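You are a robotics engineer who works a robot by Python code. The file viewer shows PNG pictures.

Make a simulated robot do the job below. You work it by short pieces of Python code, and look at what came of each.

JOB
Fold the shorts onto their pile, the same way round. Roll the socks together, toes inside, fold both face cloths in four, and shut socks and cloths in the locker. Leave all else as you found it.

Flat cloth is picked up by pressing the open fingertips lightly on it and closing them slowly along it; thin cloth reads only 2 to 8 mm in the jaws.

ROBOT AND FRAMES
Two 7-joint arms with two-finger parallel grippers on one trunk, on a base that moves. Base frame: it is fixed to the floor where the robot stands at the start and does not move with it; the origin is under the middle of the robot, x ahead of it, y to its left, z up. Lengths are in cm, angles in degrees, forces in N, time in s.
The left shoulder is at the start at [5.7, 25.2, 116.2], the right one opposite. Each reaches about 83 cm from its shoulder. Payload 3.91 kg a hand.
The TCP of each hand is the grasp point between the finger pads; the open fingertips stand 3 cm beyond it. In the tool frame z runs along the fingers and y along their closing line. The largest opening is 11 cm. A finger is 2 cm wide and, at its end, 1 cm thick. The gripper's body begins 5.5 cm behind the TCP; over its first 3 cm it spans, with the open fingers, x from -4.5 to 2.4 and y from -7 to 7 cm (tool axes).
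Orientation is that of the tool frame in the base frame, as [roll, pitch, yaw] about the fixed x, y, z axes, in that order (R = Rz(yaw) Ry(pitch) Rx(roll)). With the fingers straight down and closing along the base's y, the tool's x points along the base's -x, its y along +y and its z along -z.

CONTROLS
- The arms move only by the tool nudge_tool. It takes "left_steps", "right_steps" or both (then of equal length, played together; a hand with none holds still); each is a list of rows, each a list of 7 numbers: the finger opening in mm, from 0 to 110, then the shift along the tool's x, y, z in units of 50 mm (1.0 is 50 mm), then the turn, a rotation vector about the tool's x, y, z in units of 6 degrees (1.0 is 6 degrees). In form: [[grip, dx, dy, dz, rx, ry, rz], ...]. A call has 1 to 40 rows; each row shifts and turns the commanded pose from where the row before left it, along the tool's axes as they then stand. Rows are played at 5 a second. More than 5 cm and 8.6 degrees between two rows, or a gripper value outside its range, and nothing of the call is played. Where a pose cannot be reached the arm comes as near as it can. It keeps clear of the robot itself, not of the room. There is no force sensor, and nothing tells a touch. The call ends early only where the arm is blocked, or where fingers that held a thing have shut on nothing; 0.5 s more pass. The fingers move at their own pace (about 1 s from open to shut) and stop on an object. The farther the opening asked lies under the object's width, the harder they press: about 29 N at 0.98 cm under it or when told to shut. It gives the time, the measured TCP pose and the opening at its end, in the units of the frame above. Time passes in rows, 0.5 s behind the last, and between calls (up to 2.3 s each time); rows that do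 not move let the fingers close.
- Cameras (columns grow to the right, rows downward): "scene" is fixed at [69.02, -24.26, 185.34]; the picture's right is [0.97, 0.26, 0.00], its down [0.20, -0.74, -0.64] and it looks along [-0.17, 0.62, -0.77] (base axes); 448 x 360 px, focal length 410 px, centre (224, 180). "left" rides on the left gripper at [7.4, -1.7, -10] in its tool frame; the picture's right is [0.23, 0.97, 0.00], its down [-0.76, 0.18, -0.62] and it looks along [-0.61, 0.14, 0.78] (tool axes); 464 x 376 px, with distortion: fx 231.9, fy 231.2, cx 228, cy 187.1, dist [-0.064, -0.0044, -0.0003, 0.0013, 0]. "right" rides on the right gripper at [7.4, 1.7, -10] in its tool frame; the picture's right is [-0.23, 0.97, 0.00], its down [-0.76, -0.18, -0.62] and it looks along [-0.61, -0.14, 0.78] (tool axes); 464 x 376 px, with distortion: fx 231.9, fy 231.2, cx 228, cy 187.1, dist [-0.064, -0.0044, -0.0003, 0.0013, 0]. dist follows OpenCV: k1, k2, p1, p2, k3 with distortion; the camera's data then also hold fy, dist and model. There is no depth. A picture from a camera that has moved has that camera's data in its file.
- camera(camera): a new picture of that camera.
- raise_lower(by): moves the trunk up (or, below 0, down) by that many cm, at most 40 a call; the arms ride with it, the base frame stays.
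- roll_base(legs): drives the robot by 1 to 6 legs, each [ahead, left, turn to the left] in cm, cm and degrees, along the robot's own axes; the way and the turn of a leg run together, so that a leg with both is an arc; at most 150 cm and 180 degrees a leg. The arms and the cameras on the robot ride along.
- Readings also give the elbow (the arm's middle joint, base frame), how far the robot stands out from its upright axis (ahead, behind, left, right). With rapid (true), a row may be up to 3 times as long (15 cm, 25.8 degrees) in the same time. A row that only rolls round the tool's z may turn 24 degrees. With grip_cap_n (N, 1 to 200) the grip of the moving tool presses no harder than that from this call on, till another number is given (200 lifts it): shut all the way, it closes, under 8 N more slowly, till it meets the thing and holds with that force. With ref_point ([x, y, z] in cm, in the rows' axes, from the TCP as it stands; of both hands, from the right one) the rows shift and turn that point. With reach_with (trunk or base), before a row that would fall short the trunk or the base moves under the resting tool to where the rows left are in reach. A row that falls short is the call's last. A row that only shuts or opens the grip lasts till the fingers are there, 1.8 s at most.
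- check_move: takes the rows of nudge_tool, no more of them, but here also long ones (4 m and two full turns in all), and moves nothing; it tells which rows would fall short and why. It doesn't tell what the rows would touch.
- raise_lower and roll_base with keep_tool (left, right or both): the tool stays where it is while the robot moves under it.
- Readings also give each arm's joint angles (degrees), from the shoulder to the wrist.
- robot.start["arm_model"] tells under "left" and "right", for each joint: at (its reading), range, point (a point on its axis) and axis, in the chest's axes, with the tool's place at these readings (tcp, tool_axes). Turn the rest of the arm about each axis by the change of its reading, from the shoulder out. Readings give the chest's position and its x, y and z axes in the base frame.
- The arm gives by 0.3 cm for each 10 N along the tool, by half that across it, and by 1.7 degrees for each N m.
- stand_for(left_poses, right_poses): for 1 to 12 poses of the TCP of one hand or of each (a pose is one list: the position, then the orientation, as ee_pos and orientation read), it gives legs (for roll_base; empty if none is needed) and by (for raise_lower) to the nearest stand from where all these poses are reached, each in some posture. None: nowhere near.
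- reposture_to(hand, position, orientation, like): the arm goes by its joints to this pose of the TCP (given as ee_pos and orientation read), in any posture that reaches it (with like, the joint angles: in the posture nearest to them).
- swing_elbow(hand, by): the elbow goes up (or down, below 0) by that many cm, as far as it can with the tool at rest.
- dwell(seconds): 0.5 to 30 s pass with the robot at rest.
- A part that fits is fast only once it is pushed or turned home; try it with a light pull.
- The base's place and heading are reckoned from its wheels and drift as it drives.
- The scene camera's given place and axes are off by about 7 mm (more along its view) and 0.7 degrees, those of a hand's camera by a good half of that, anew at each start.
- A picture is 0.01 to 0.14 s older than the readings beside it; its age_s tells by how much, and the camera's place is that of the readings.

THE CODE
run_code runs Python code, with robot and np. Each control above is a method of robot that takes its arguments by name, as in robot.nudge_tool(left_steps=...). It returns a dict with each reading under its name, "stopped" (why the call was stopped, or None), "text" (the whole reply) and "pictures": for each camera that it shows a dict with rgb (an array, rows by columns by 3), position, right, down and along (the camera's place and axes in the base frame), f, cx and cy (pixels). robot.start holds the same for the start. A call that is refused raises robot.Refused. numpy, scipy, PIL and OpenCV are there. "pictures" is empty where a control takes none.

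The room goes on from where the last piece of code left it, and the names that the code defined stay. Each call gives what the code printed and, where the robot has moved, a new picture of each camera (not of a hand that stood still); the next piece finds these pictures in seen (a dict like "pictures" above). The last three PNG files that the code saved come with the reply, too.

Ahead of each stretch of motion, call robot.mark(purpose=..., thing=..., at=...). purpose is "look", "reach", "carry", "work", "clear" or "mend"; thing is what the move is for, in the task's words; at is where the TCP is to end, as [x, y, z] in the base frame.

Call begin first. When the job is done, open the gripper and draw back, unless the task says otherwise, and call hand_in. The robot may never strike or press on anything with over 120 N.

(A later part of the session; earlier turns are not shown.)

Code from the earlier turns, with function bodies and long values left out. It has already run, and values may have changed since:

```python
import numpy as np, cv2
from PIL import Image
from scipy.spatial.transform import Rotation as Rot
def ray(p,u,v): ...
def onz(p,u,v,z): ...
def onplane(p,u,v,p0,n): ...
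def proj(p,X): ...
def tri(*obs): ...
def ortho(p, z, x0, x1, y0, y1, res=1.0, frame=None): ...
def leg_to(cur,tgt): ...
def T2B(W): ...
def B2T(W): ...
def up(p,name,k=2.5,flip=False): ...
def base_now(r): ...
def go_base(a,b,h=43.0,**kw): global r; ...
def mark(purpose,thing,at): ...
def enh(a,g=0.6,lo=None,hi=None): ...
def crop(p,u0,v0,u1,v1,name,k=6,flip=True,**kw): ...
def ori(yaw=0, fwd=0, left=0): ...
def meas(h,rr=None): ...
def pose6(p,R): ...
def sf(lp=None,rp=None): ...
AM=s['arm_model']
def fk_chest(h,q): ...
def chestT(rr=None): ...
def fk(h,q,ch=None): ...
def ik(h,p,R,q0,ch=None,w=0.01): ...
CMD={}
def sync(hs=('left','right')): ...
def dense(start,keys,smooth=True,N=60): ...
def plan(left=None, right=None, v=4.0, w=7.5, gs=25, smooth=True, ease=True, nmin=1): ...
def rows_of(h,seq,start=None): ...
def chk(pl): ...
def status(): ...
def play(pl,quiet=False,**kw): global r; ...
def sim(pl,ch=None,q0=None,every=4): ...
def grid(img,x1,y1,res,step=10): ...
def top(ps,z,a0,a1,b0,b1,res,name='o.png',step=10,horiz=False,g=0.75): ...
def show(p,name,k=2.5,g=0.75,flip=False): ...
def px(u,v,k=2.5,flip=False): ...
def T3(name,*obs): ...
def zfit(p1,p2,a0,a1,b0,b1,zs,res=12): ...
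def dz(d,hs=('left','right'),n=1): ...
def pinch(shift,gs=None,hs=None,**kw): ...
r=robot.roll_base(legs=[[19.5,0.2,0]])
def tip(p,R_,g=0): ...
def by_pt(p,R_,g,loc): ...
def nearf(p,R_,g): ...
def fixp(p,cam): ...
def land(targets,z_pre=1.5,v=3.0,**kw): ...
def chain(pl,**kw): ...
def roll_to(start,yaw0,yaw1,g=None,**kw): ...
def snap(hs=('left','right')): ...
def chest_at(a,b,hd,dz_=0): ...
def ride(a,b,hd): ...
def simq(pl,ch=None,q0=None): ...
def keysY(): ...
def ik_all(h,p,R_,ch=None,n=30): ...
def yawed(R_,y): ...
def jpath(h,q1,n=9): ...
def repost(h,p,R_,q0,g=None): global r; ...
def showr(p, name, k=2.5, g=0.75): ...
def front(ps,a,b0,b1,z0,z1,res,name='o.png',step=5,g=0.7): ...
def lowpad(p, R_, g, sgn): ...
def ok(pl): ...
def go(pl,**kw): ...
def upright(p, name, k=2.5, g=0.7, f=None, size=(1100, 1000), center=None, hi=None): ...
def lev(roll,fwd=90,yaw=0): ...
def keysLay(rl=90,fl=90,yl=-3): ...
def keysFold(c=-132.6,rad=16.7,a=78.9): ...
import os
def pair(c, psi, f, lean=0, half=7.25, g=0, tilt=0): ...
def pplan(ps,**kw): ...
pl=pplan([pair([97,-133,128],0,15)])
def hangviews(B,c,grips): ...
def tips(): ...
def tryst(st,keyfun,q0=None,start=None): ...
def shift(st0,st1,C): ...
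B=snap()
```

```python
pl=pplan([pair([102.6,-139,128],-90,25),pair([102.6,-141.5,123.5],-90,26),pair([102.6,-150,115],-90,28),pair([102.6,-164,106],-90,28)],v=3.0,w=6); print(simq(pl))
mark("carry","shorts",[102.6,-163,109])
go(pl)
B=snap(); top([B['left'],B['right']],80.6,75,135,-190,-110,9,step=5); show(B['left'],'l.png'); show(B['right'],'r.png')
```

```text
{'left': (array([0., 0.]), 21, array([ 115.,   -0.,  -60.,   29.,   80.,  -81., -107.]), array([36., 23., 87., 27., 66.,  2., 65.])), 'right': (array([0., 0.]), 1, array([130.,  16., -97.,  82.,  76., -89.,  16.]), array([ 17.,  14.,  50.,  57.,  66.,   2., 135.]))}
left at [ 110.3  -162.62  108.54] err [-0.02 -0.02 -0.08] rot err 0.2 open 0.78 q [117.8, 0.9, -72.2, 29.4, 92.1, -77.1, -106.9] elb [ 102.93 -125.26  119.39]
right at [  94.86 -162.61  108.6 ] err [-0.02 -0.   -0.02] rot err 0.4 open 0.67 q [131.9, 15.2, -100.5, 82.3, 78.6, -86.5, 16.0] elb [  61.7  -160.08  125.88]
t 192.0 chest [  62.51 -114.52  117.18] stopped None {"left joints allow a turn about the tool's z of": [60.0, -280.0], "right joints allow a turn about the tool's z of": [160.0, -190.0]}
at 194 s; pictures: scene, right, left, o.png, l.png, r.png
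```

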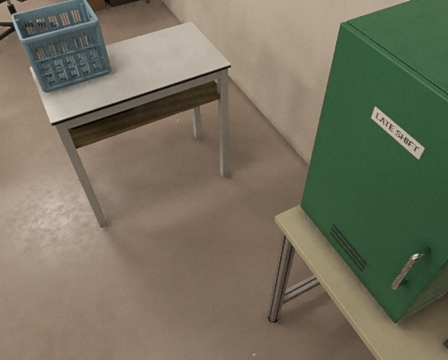

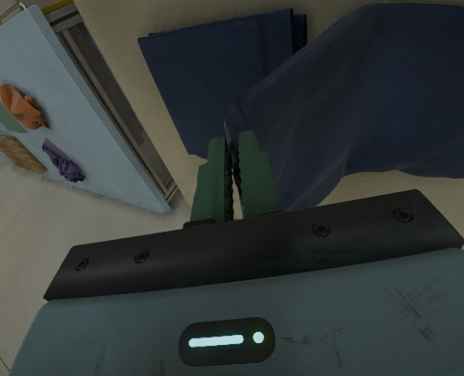

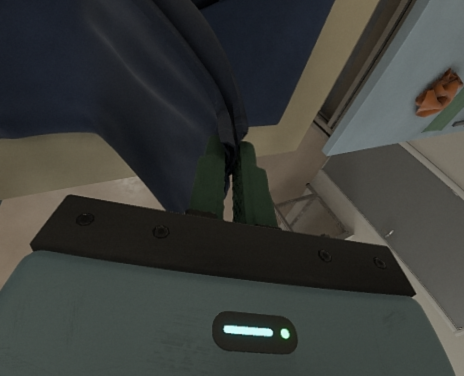

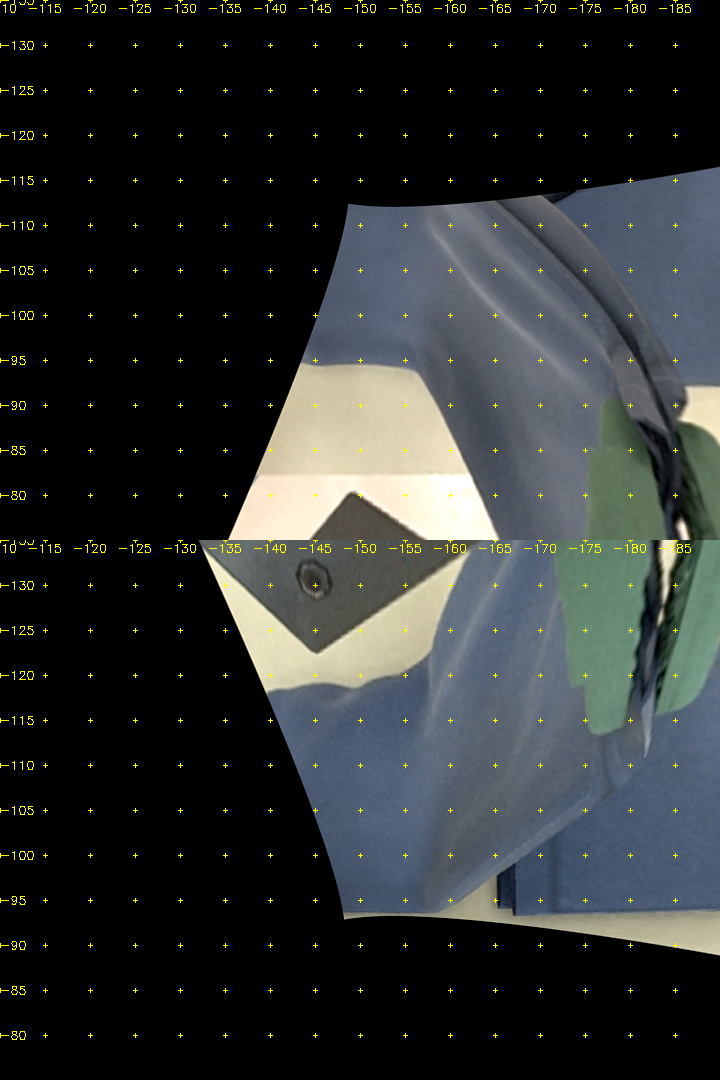

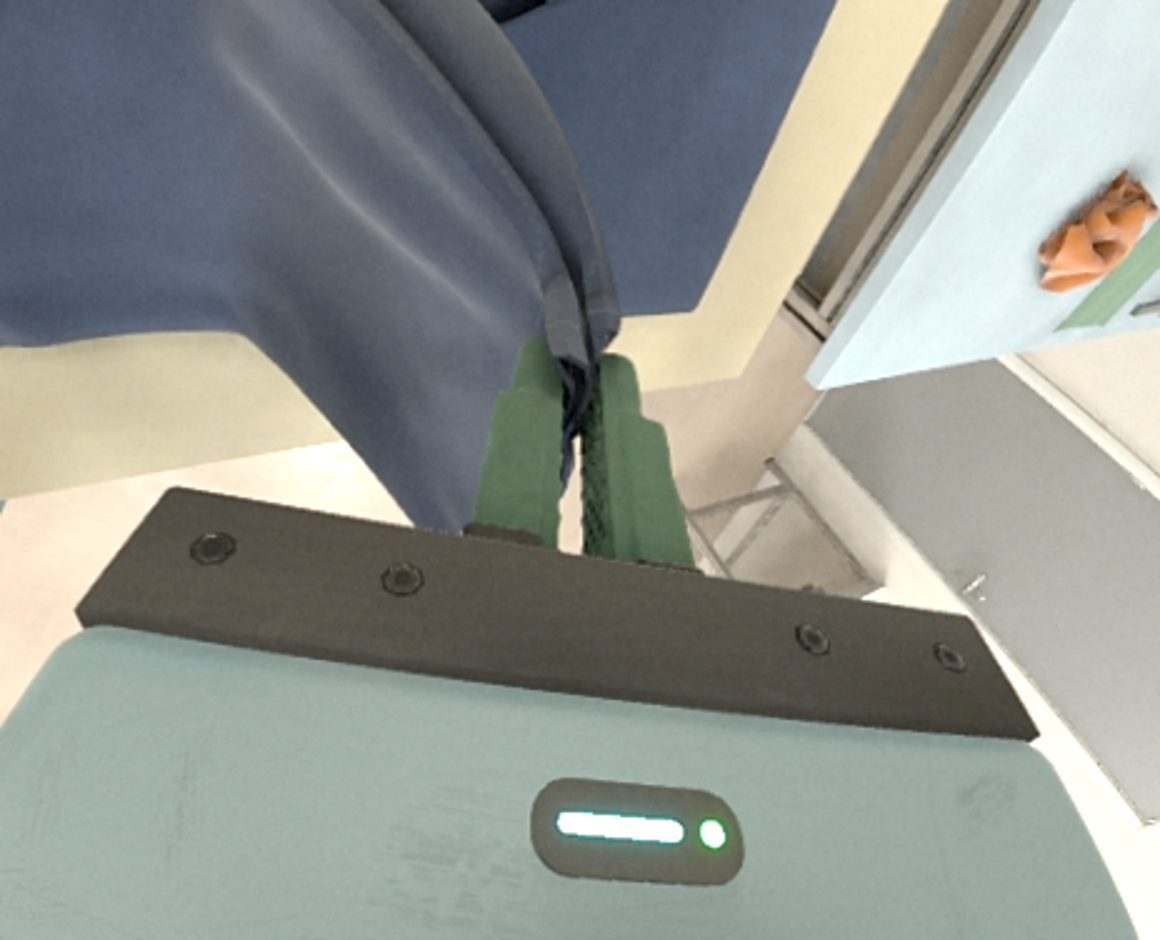

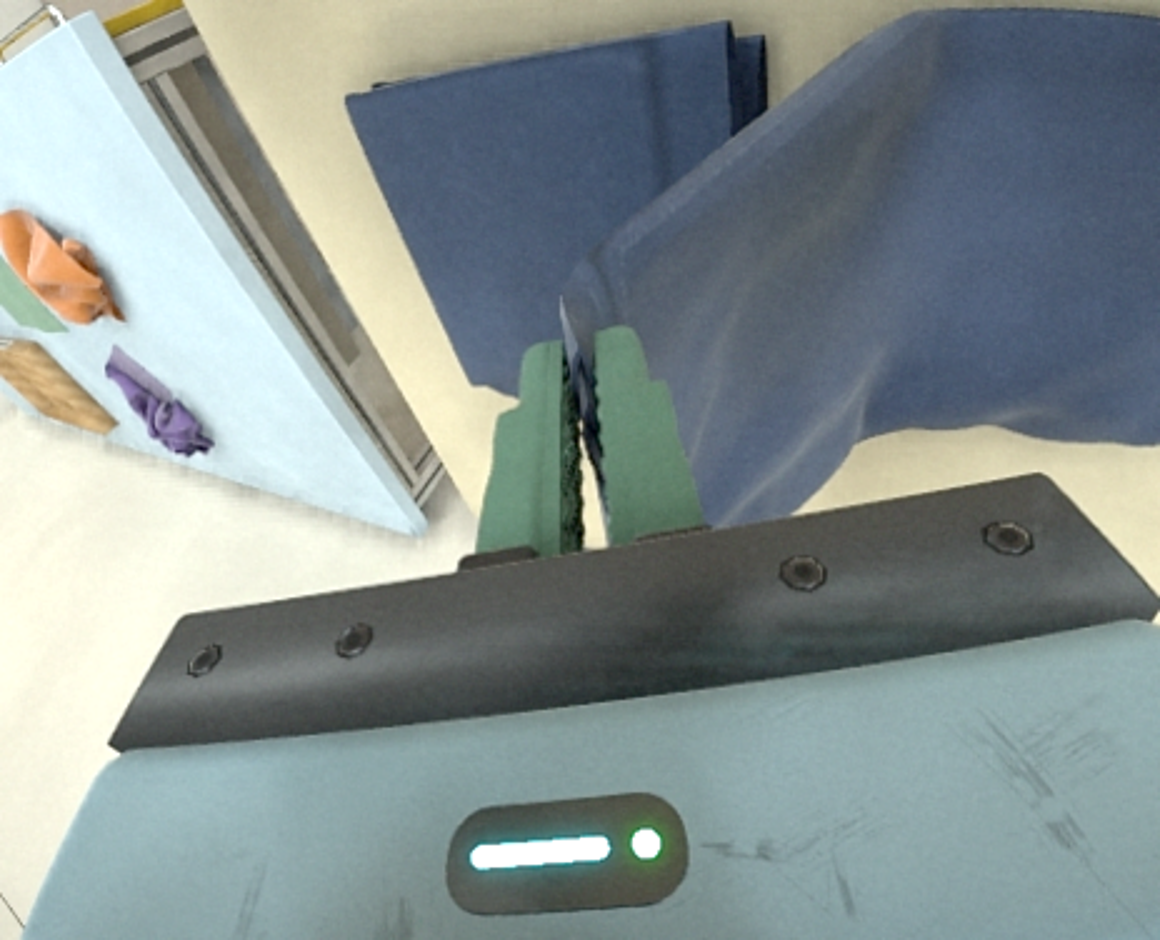

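```python
b0=B2T([*base_now(r)[:2],0]); h0=base_now(r)[2]
mark("carry","shorts",[102.6,-193,109])
go_base(b0[0],b0[1]-30,h0); sync(); status()
B=snap(); top([B['left'],B['right']],82,75,135,-215,-140,9,step=5); show(B['left'],'l.png'); show(B['right'],'r.png')
```

```text
stopped None | cut None | base [  60.06 -141.77] -4.6
left at [ 110.96 -192.37  108.59] err [0. 0. 0.] rot err 0.0 open 0.78 q [118.0, 0.7, -72.3, 29.0, 92.1, -77.4, -107.0] elb [ 103.11 -155.1   119.51]
right at [  95.5  -192.51  108.61] err [0. 0. 0.] rot err 0.0 open 0.67 q [132.0, 15.2, -100.5, 82.3, 78.6, -86.5, 16.1] elb [  62.26 -190.25  125.88]
t 197.2 chest [  62.68 -144.75  117.18] stopped None {}
at 198 s; pictures: scene, right, left, o.png, l.png, r.png
```

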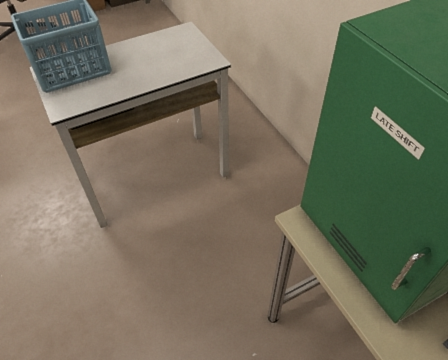

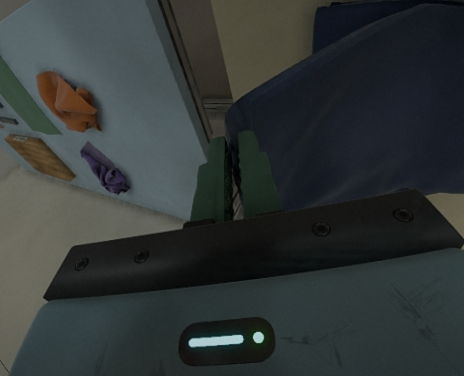

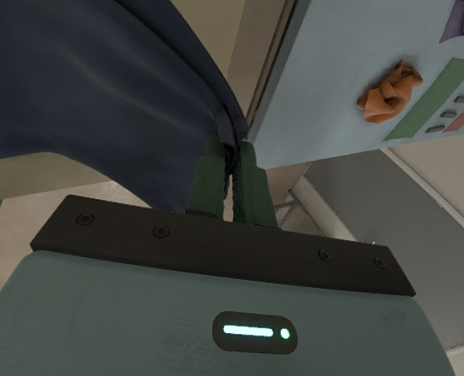

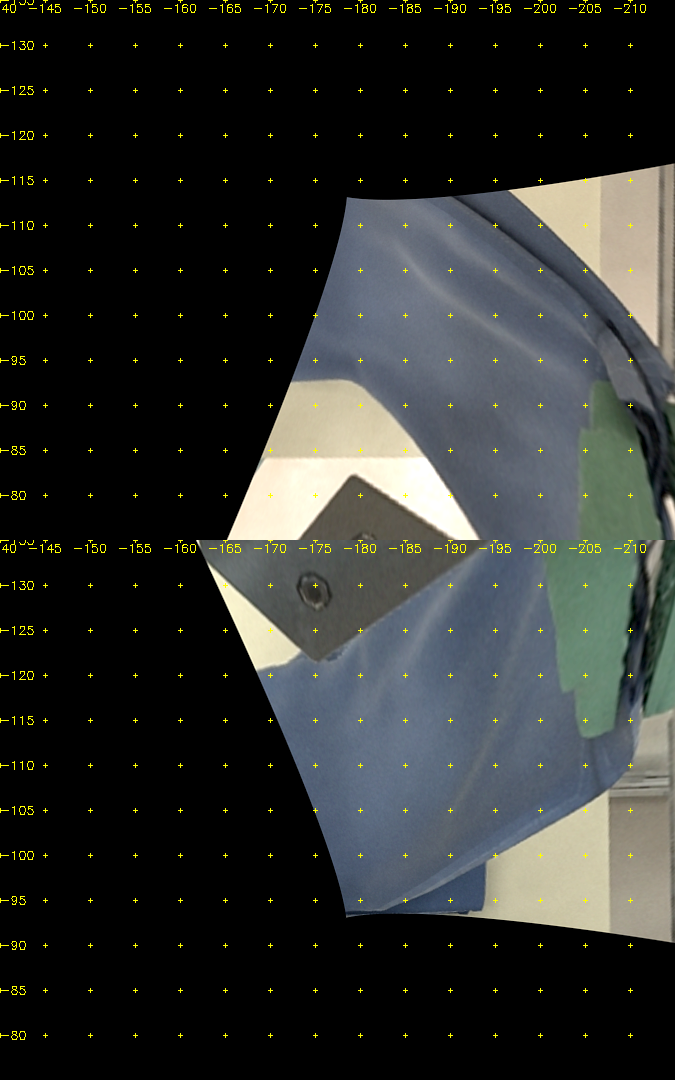

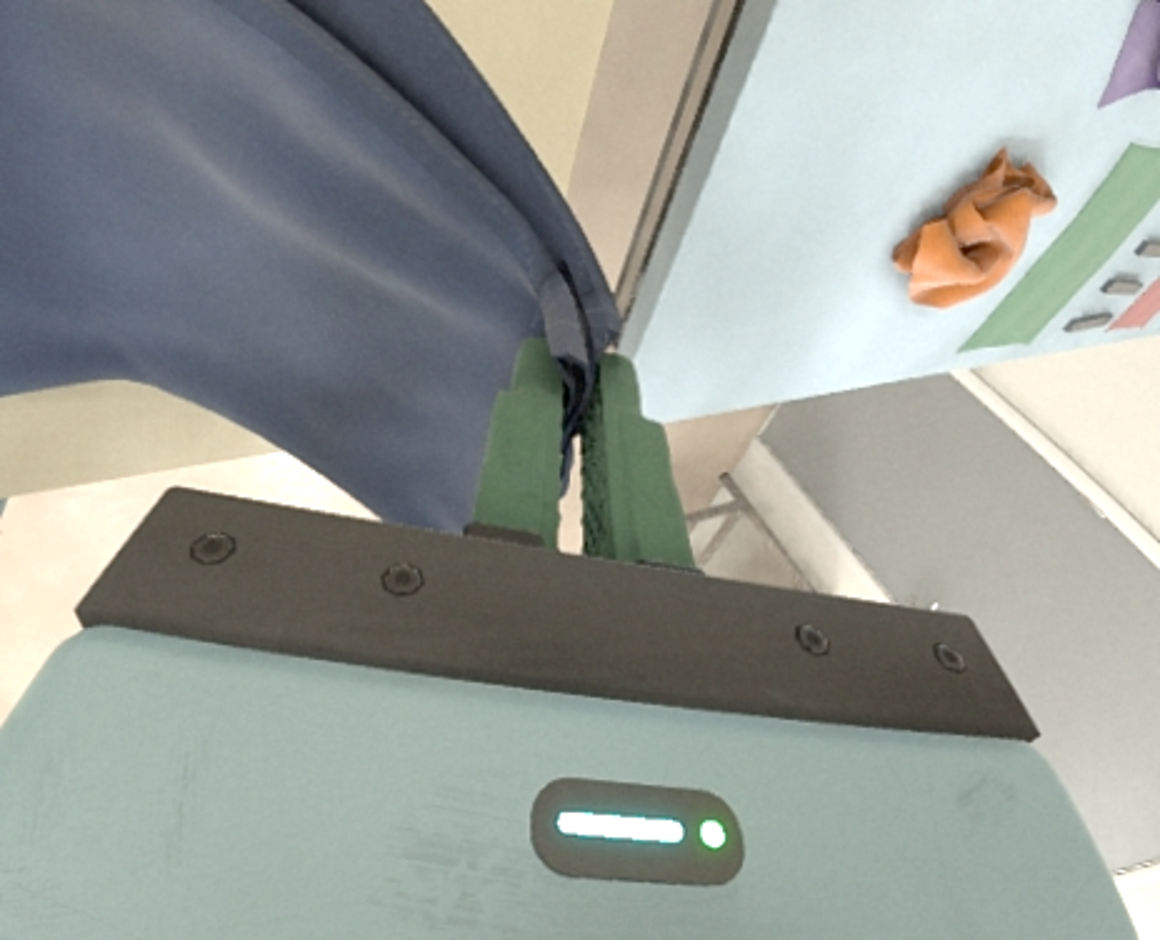

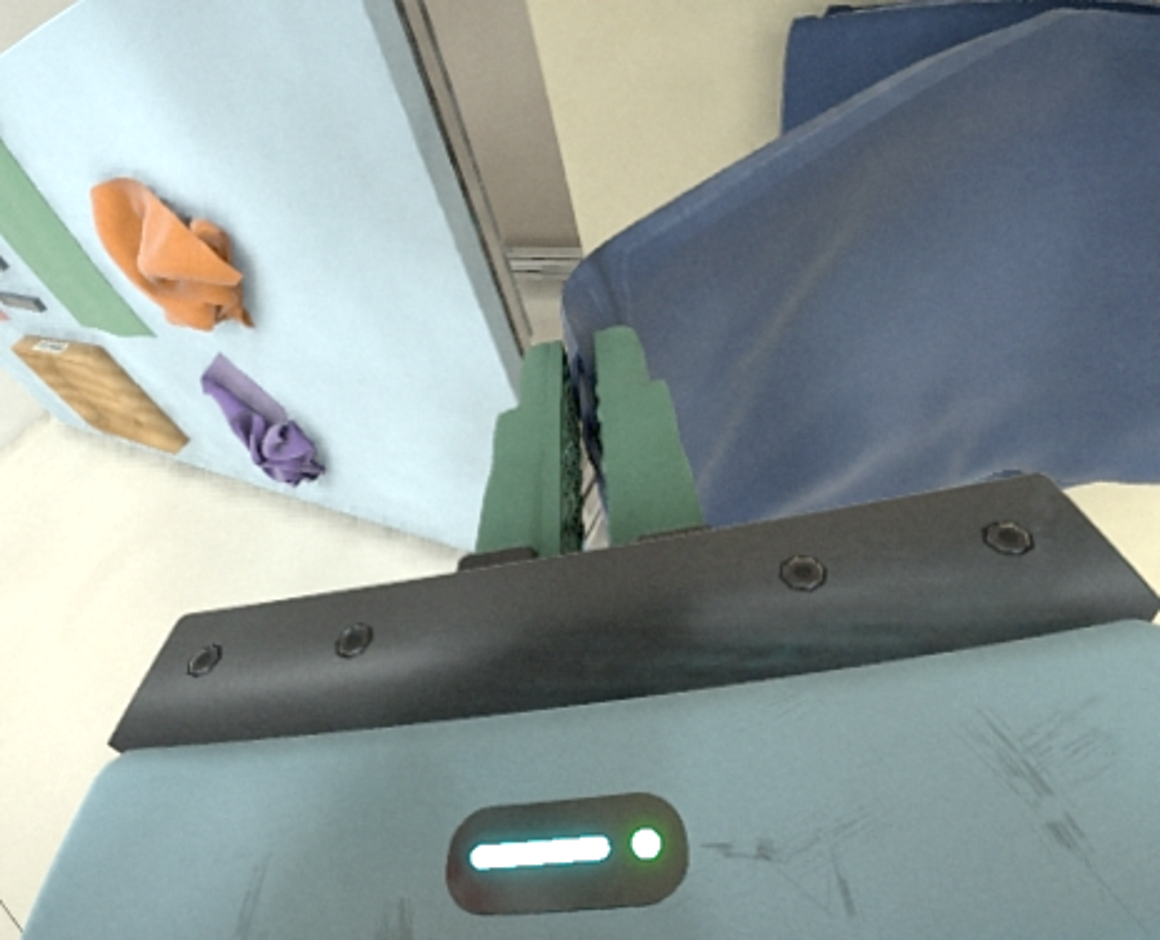

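```python
A_=103.1
K=[pair([A_,-199.3,110.3],-90,52),pair([A_,-190,106],-90,48),pair([A_,-180.5,101],-90,45),pair([A_,-173.8,93.5],-90,42),pair([A_,-171,87.5],-90,42)]
pl=pplan(K[:1],v=2.2,w=6); p2=chain(pl,left=[k['left'] for k in K[1:]],right=[k['right'] for k in K[1:]],v=2.8)
print(simq(p2),len(p2['left']))
mark("work","shorts",[A_,-169,90])
go(p2)
B=snap(); top([B['left'],B['right']],82.5,80,130,-200,-150,12,step=5,horiz=True); show(B['left'],'l.png'); show(B['right'],'r.png')
```

```text
{'left': (array([0., 0.]), 7, array([ 86.,  55., -76., 106.,  79., -43., -90.]), array([52., 25., 71., 29., 72., 40., 63.])), 'right': (array([0., 0.]), 7, array([ 116.,  -15., -114.,   91.,   63.,  -97.,   59.]), array([ 33.,   8.,  33.,  47.,  87.,  15., 113.]))} 21
left at [ 110.69 -168.99   89.76] err [-0.12  0.02  0.06] rot err 0.6 open 0.78 q [85.6, 55.4, -75.3, 105.6, 79.9, -42.9, -90.9] elb [ 114.36 -125.63  106.9 ]
right at [  95.39 -168.86   89.78] err [0.01 0.16 0.08] rot err 0.3 open 0.67 q [115.8, -15.0, -113.5, 91.2, 62.0, -97.8, 59.0] elb [  74.87 -178.66  116.19]
t 202.3 chest [  62.68 -144.71  117.21] stopped None {"left joints allow a turn about the tool's z of": [80.0, -270.0], "right joints allow a turn about the tool's z of": [120.0, 0.0]}
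at 202 s; pictures: scene, right, left, o.png, l.png, r.png
```

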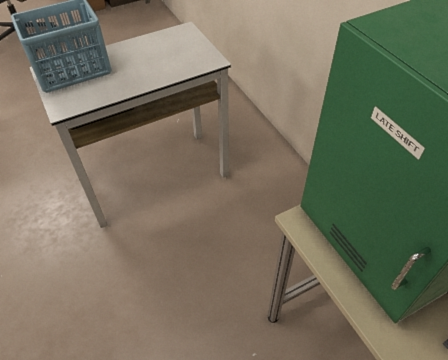

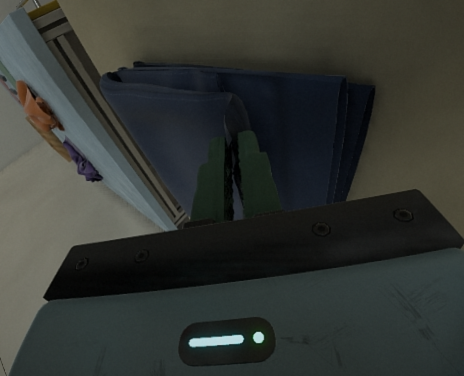

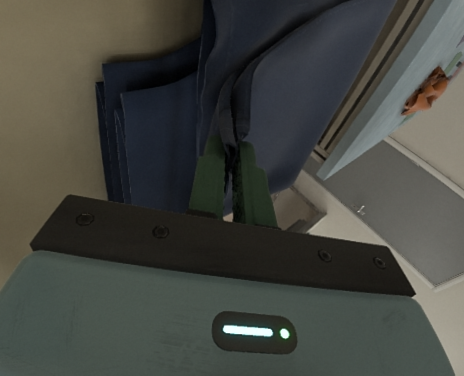

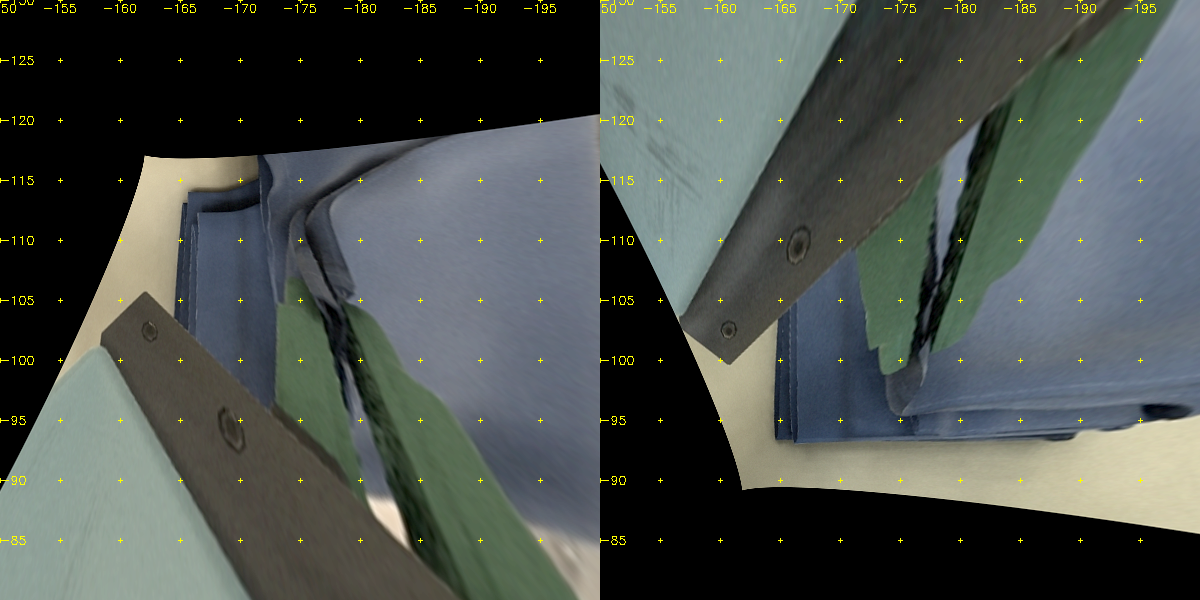

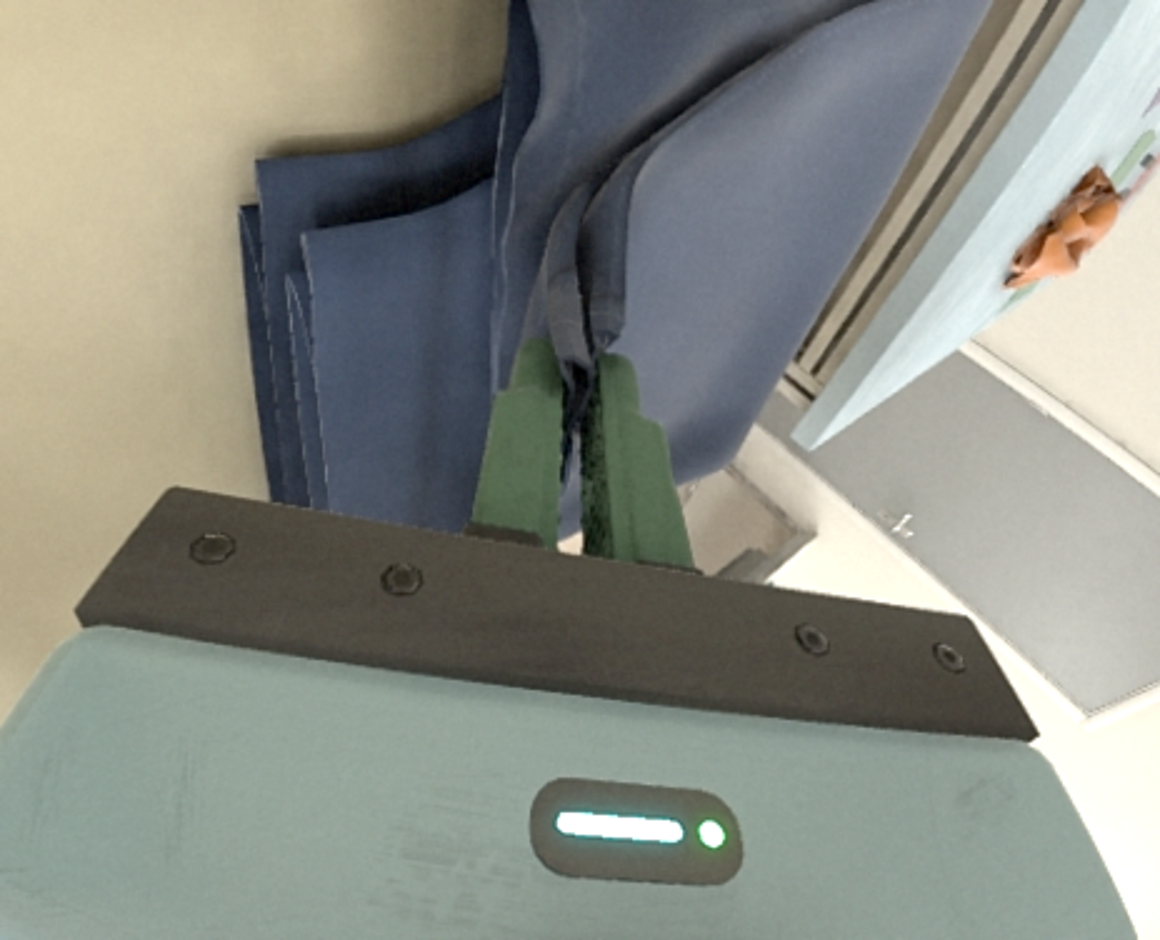

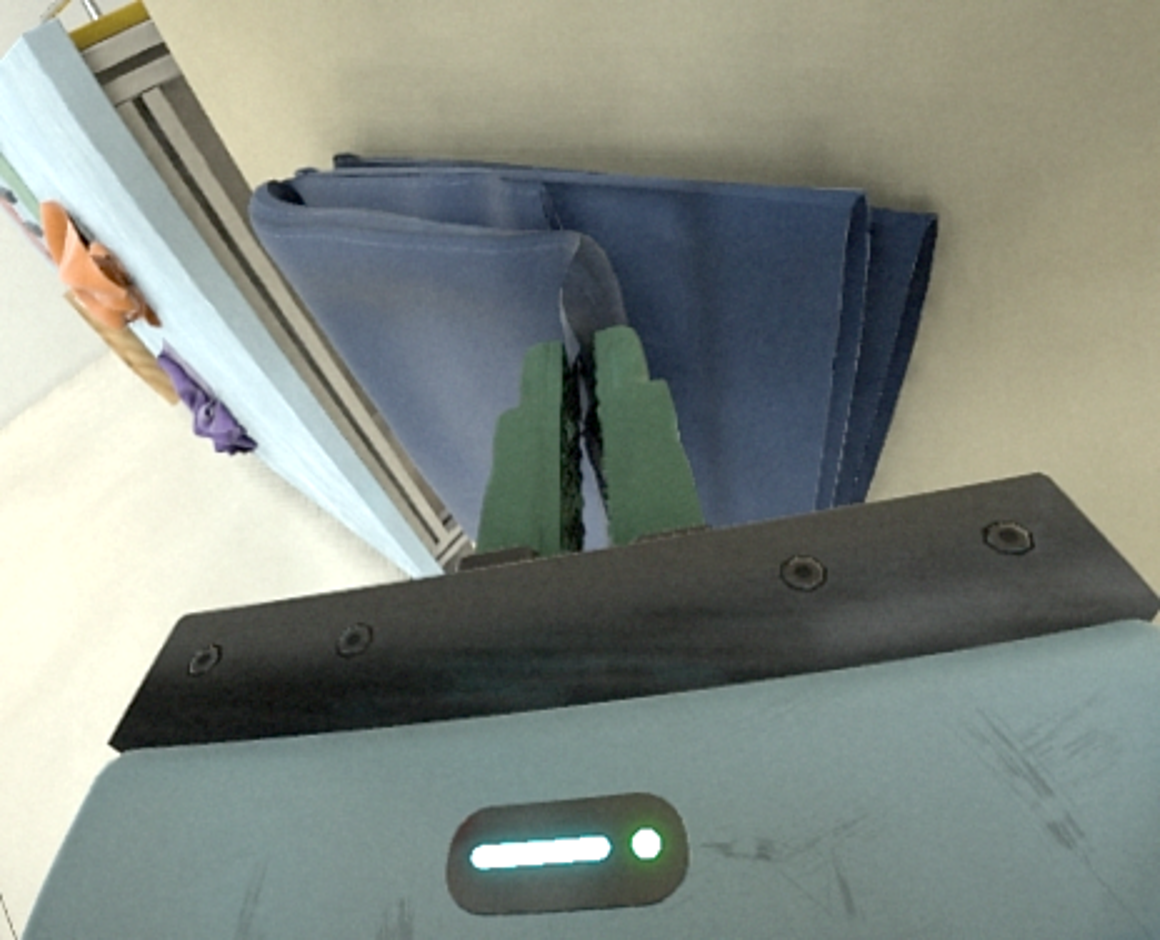

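```python
A_=102.8
def gp(c,f,g): 
    d=pair(c,-90,f); return {h:(d[h][0],d[h][1],g) for h in d}
pl=pplan([gp([A_,-169.3,84.3],44,0)],v=1.6,ease=False)
ex=[gp([A_,-169.3,84.3],44,15),gp([A_,-169.1,84.5],44,20),gp([A_,-167.6,85.2],44,22),gp([A_,-165.8,86.6],43,24)]
for h in pl: pl[h]+=[e[h] for e in ex]
pl=chain(pl,left=[([112,-166,104],ori(-150,0,-12),60)],right=[([94,-168,104],ori(-10,0,-12),60)],v=3.5)
print(simq(pl))
mark("clear","shorts",[94,-168,104])
go(pl)
B=snap(); top([B['left'],B['right']],83,80,135,-205,-155,12,step=5,horiz=True); show(B['left'],'l.png'); show(B['right'],'r.png')
```

```text
{'left': (array([0., 0.]), 8, array([110.,  47., -74., 103.,  87., -92., -48.]), array([60., 70., 70., 29., 77., 23., 79.])), 'right': (array([0., 0.]), 6, array([ 116.,   -3.,  -81.,   91.,   84., -107.,   55.]), array([ 54.,   2.,  30.,  51.,  80.,   8., 110.]))}
left at [ 112.   -165.94  104.07] err [-0.    0.06  0.07] rot err 0.2 open 6.02 q [109.5, 46.7, -73.0, 102.5, 87.4, -92.5, -47.6] elb [ 115.73 -132.36  115.3 ]
right at [  93.98 -167.94  104.04] err [-0.02  0.06  0.04] rot err 0.3 open 6.02 q [120.4, -2.6, -85.7, 91.2, 88.2, -102.6, 55.6] elb [  70.92 -184.23  120.2 ]
t 207.1 chest [  62.68 -144.71  117.2 ] stopped None {"left joints allow a turn about the tool's z of": [120.0, -220.0], "right joints allow a turn about the tool's z of": [110.0, -220.0]}
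at 207 s; pictures: scene, right, left, o.png, l.png, r.png
```

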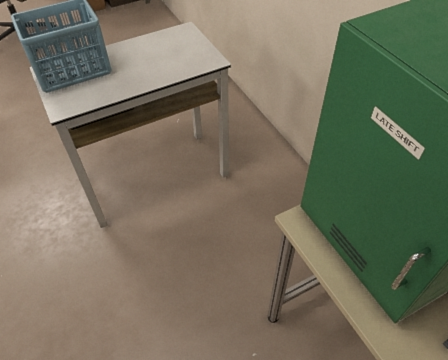

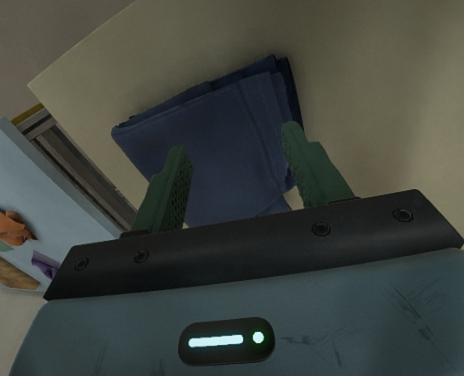

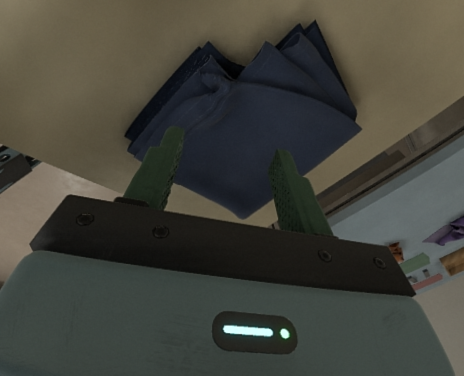

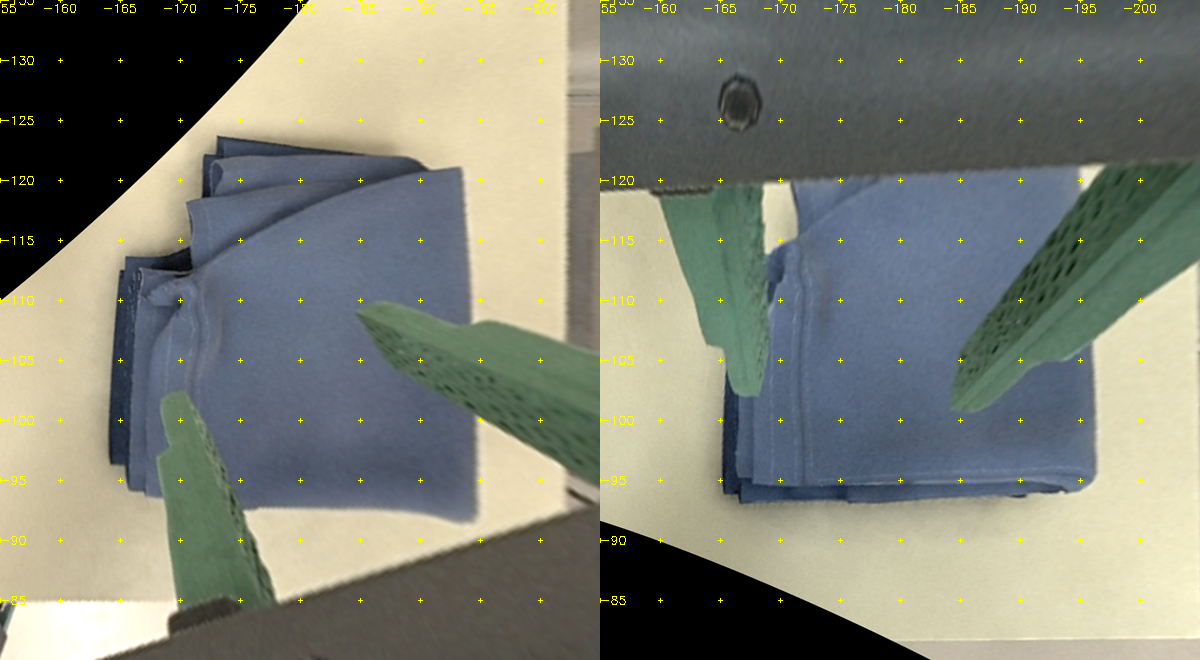

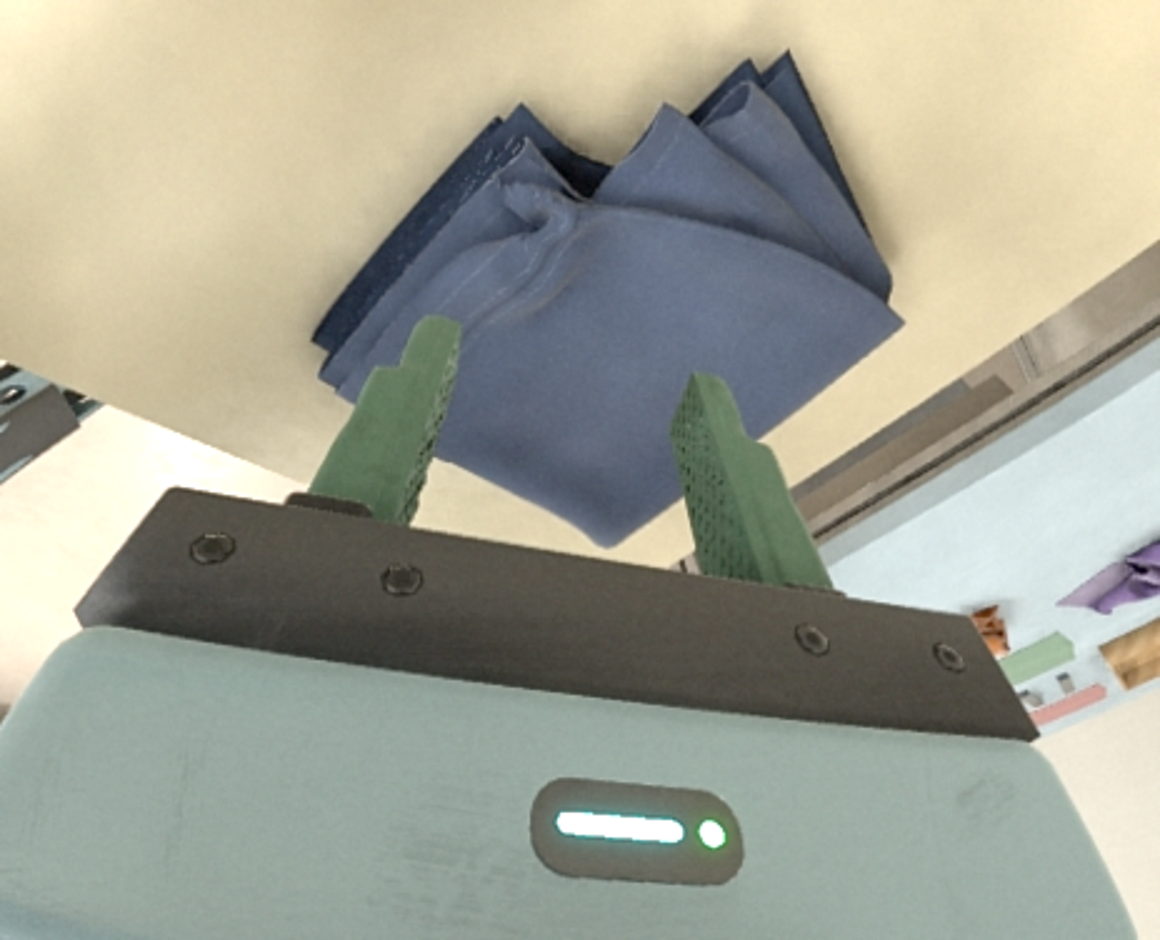

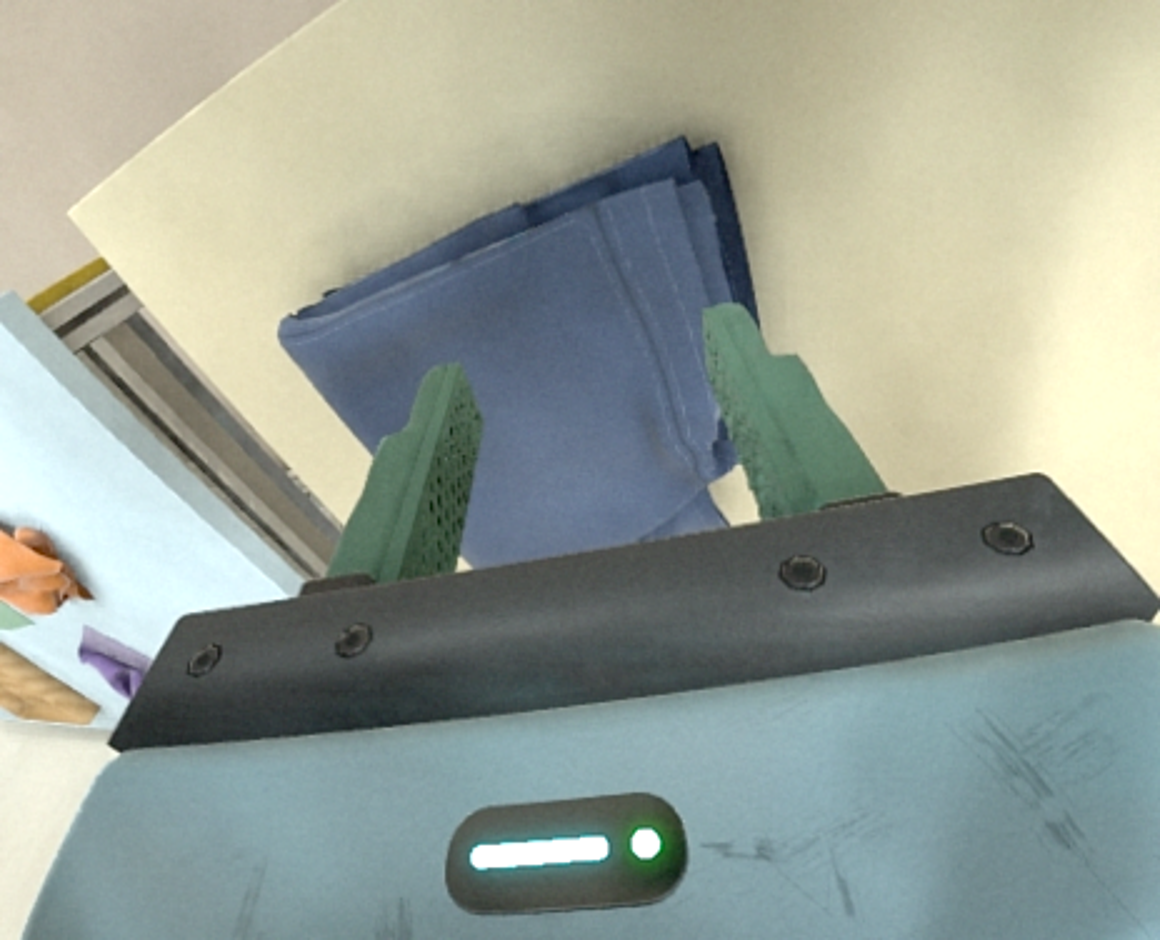

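```python
B22=B
mark("reach","socks",[94,-93,104])
go_base(53,-108,43+8); sync(); status()
B=snap(); top([B['left'],B['right']],80.3,75,150,-125,-45,8,step=10,horiz=True); show(B['left'],'l.png'); show(B['right'],'r.png')
```

```text
stopped None | cut None | base [  52.91 -107.66] 51.3
left at [102.09 -78.33 104.01] err [0. 0. 0.] rot err 0.0 open 6.02 q [109.4, 46.7, -73.0, 102.5, 87.3, -92.3, -47.7] elb [ 76.25 -56.34 115.21]
right at [ 93.54 -94.42 104.04] err [0. 0. 0.] rot err 0.0 open 6.02 q [120.3, -2.3, -85.6, 91.6, 88.0, -102.5, 55.8] elb [  94.09 -122.73  120.19]
t 210.5 chest [  56.74 -107.18  117.19] stopped None {}
at 210 s; pictures: scene, right, left, o.png, l.png, r.png
```

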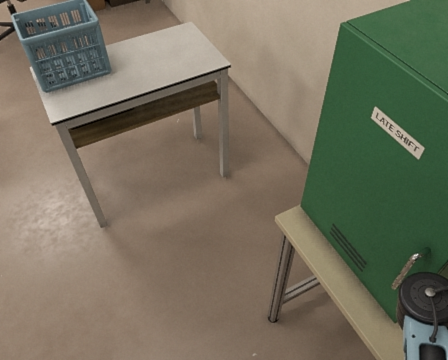

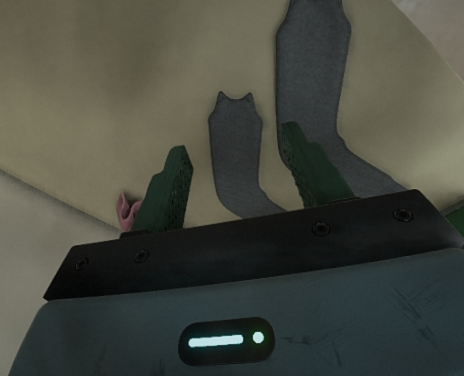

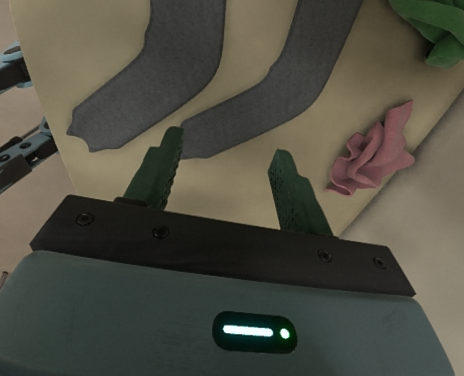

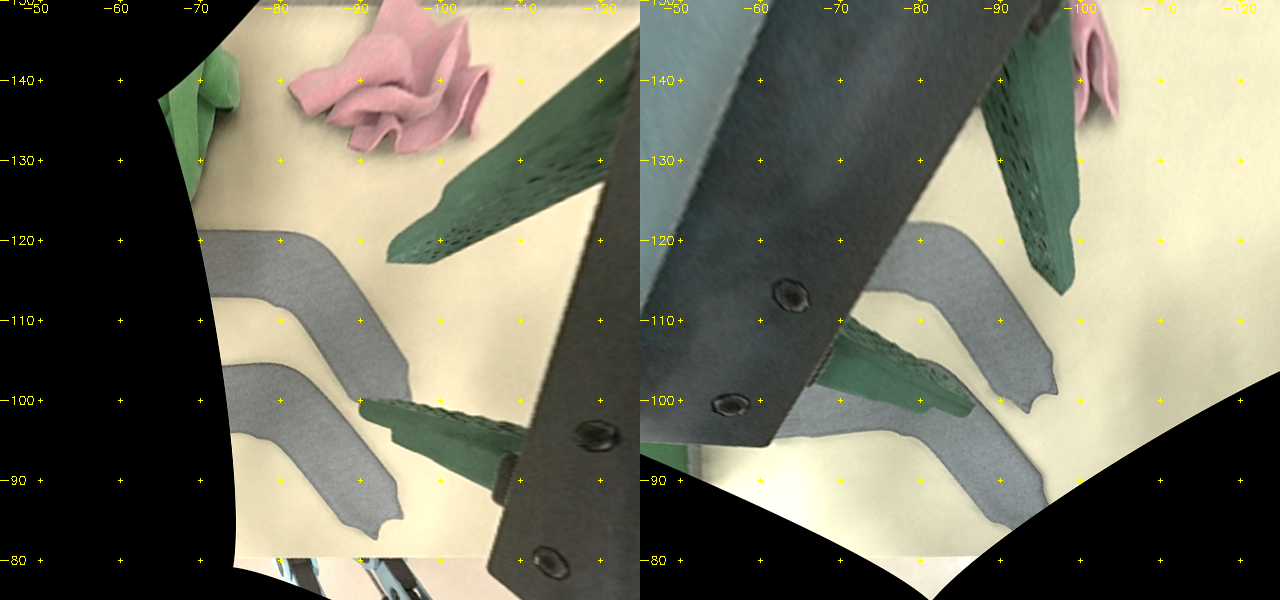

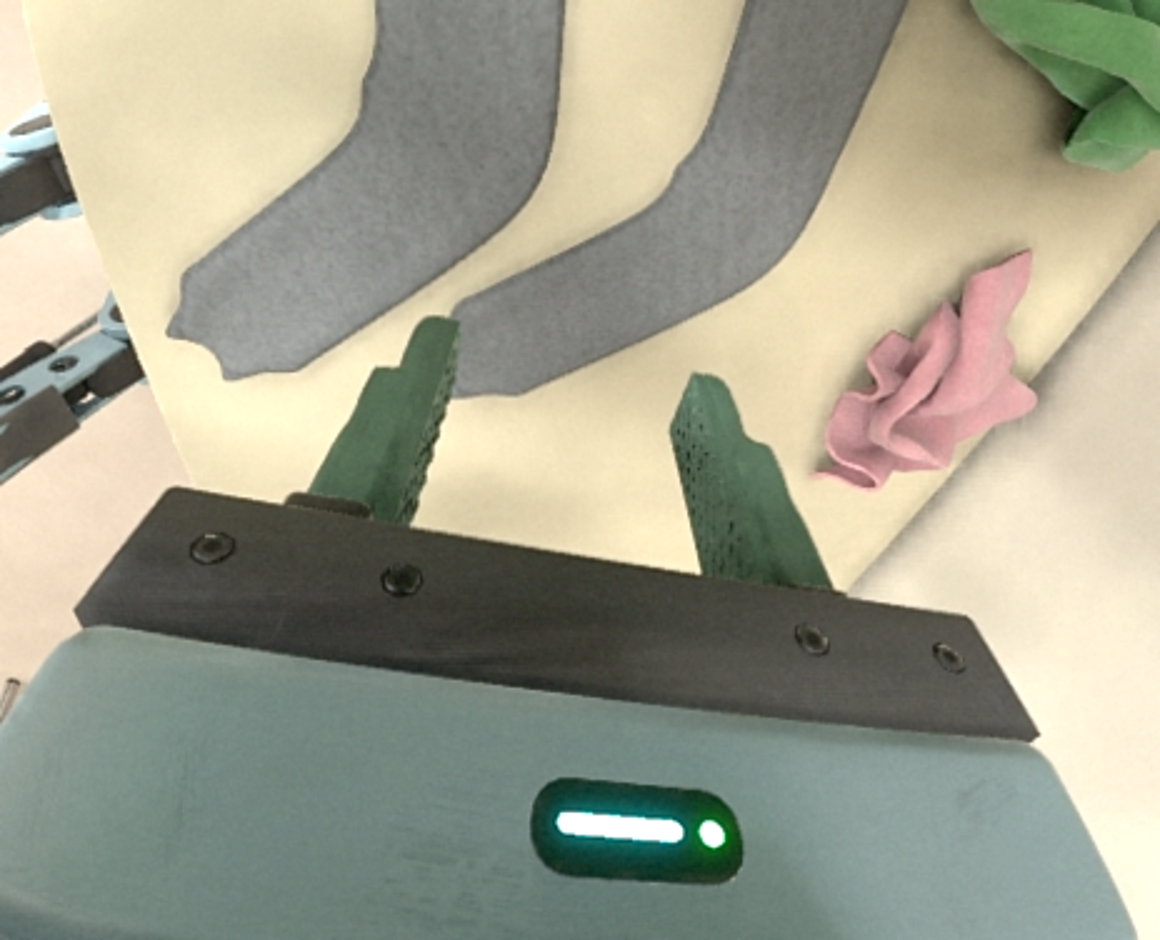

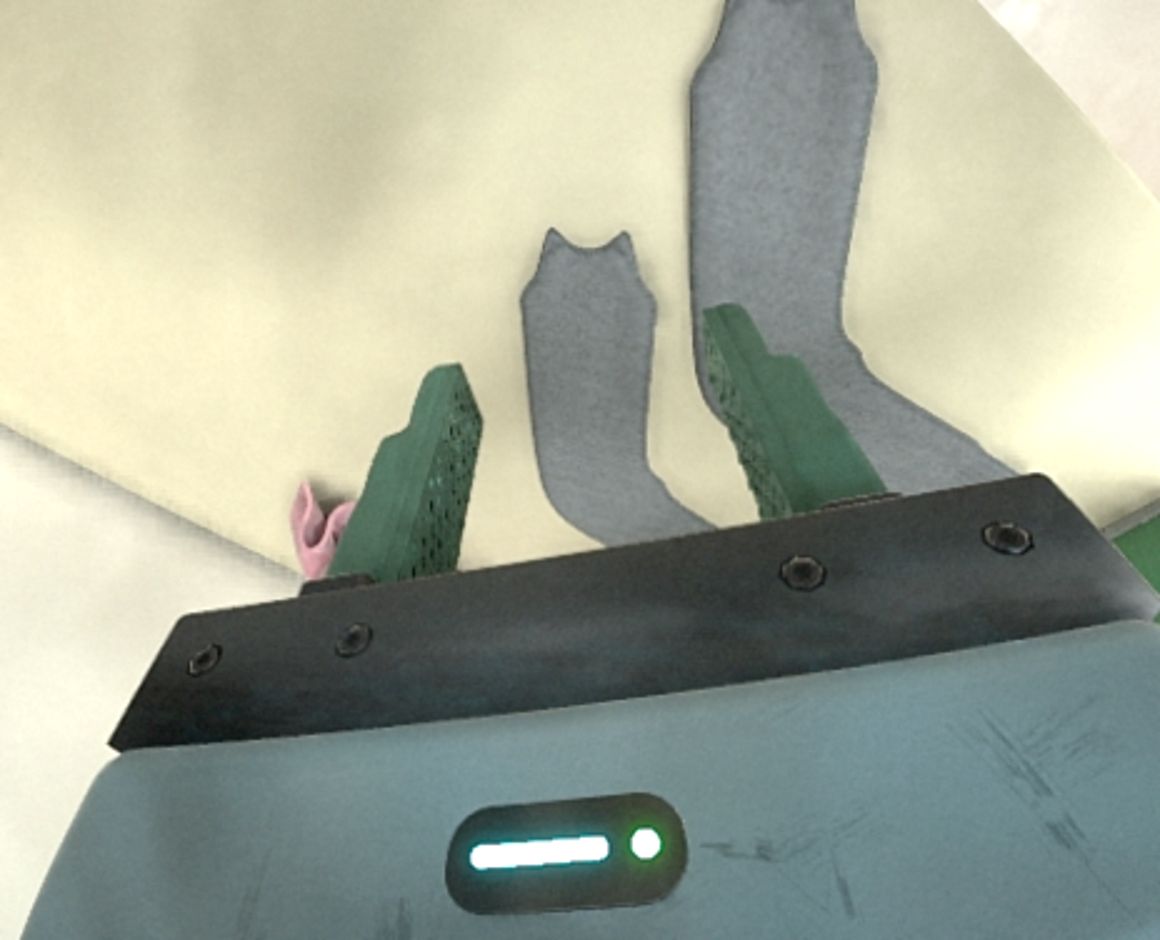

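```python
P=snap()
show(P['left'],'l.png'); show(P['right'],'r.png')
top([P['left'],P['right']],80.5,74,152,-125,-45,0.1,horiz=True)
status()
print(AM['left']['range'],AM['right']['range'])
```

```text
left at [102.09 -78.33 104.01] err [0. 0. 0.] rot err 0.0 open 6.02 q [109.4, 46.7, -73.0, 102.5, 87.3, -92.3, -47.7] elb [ 76.25 -56.34 115.21]
right at [ 93.54 -94.42 104.04] err [0. 0. 0.] rot err 0.0 open 6.02 q [120.3, -2.3, -85.6, 91.6, 88.0, -102.5, 55.8] elb [  94.09 -122.73  120.19]
t 210.5 chest [  56.74 -107.18  117.19] stopped None {}
[[-66.0, 170.0], [-23.0, 147.0], [-147.0, 147.0], [2.0, 144.0], [-164.0, 164.0], [-115.0, 115.0], [-172.0, 172.0]] [[-66.0, 170.0], [-23.0, 147.0], [-147.0, 147.0], [2.0, 144.0], [-164.0, 164.0], [-115.0, 115.0], [-172.0, 172.0]]
at 210 s; pictures: l.png, r.png, o.png
```

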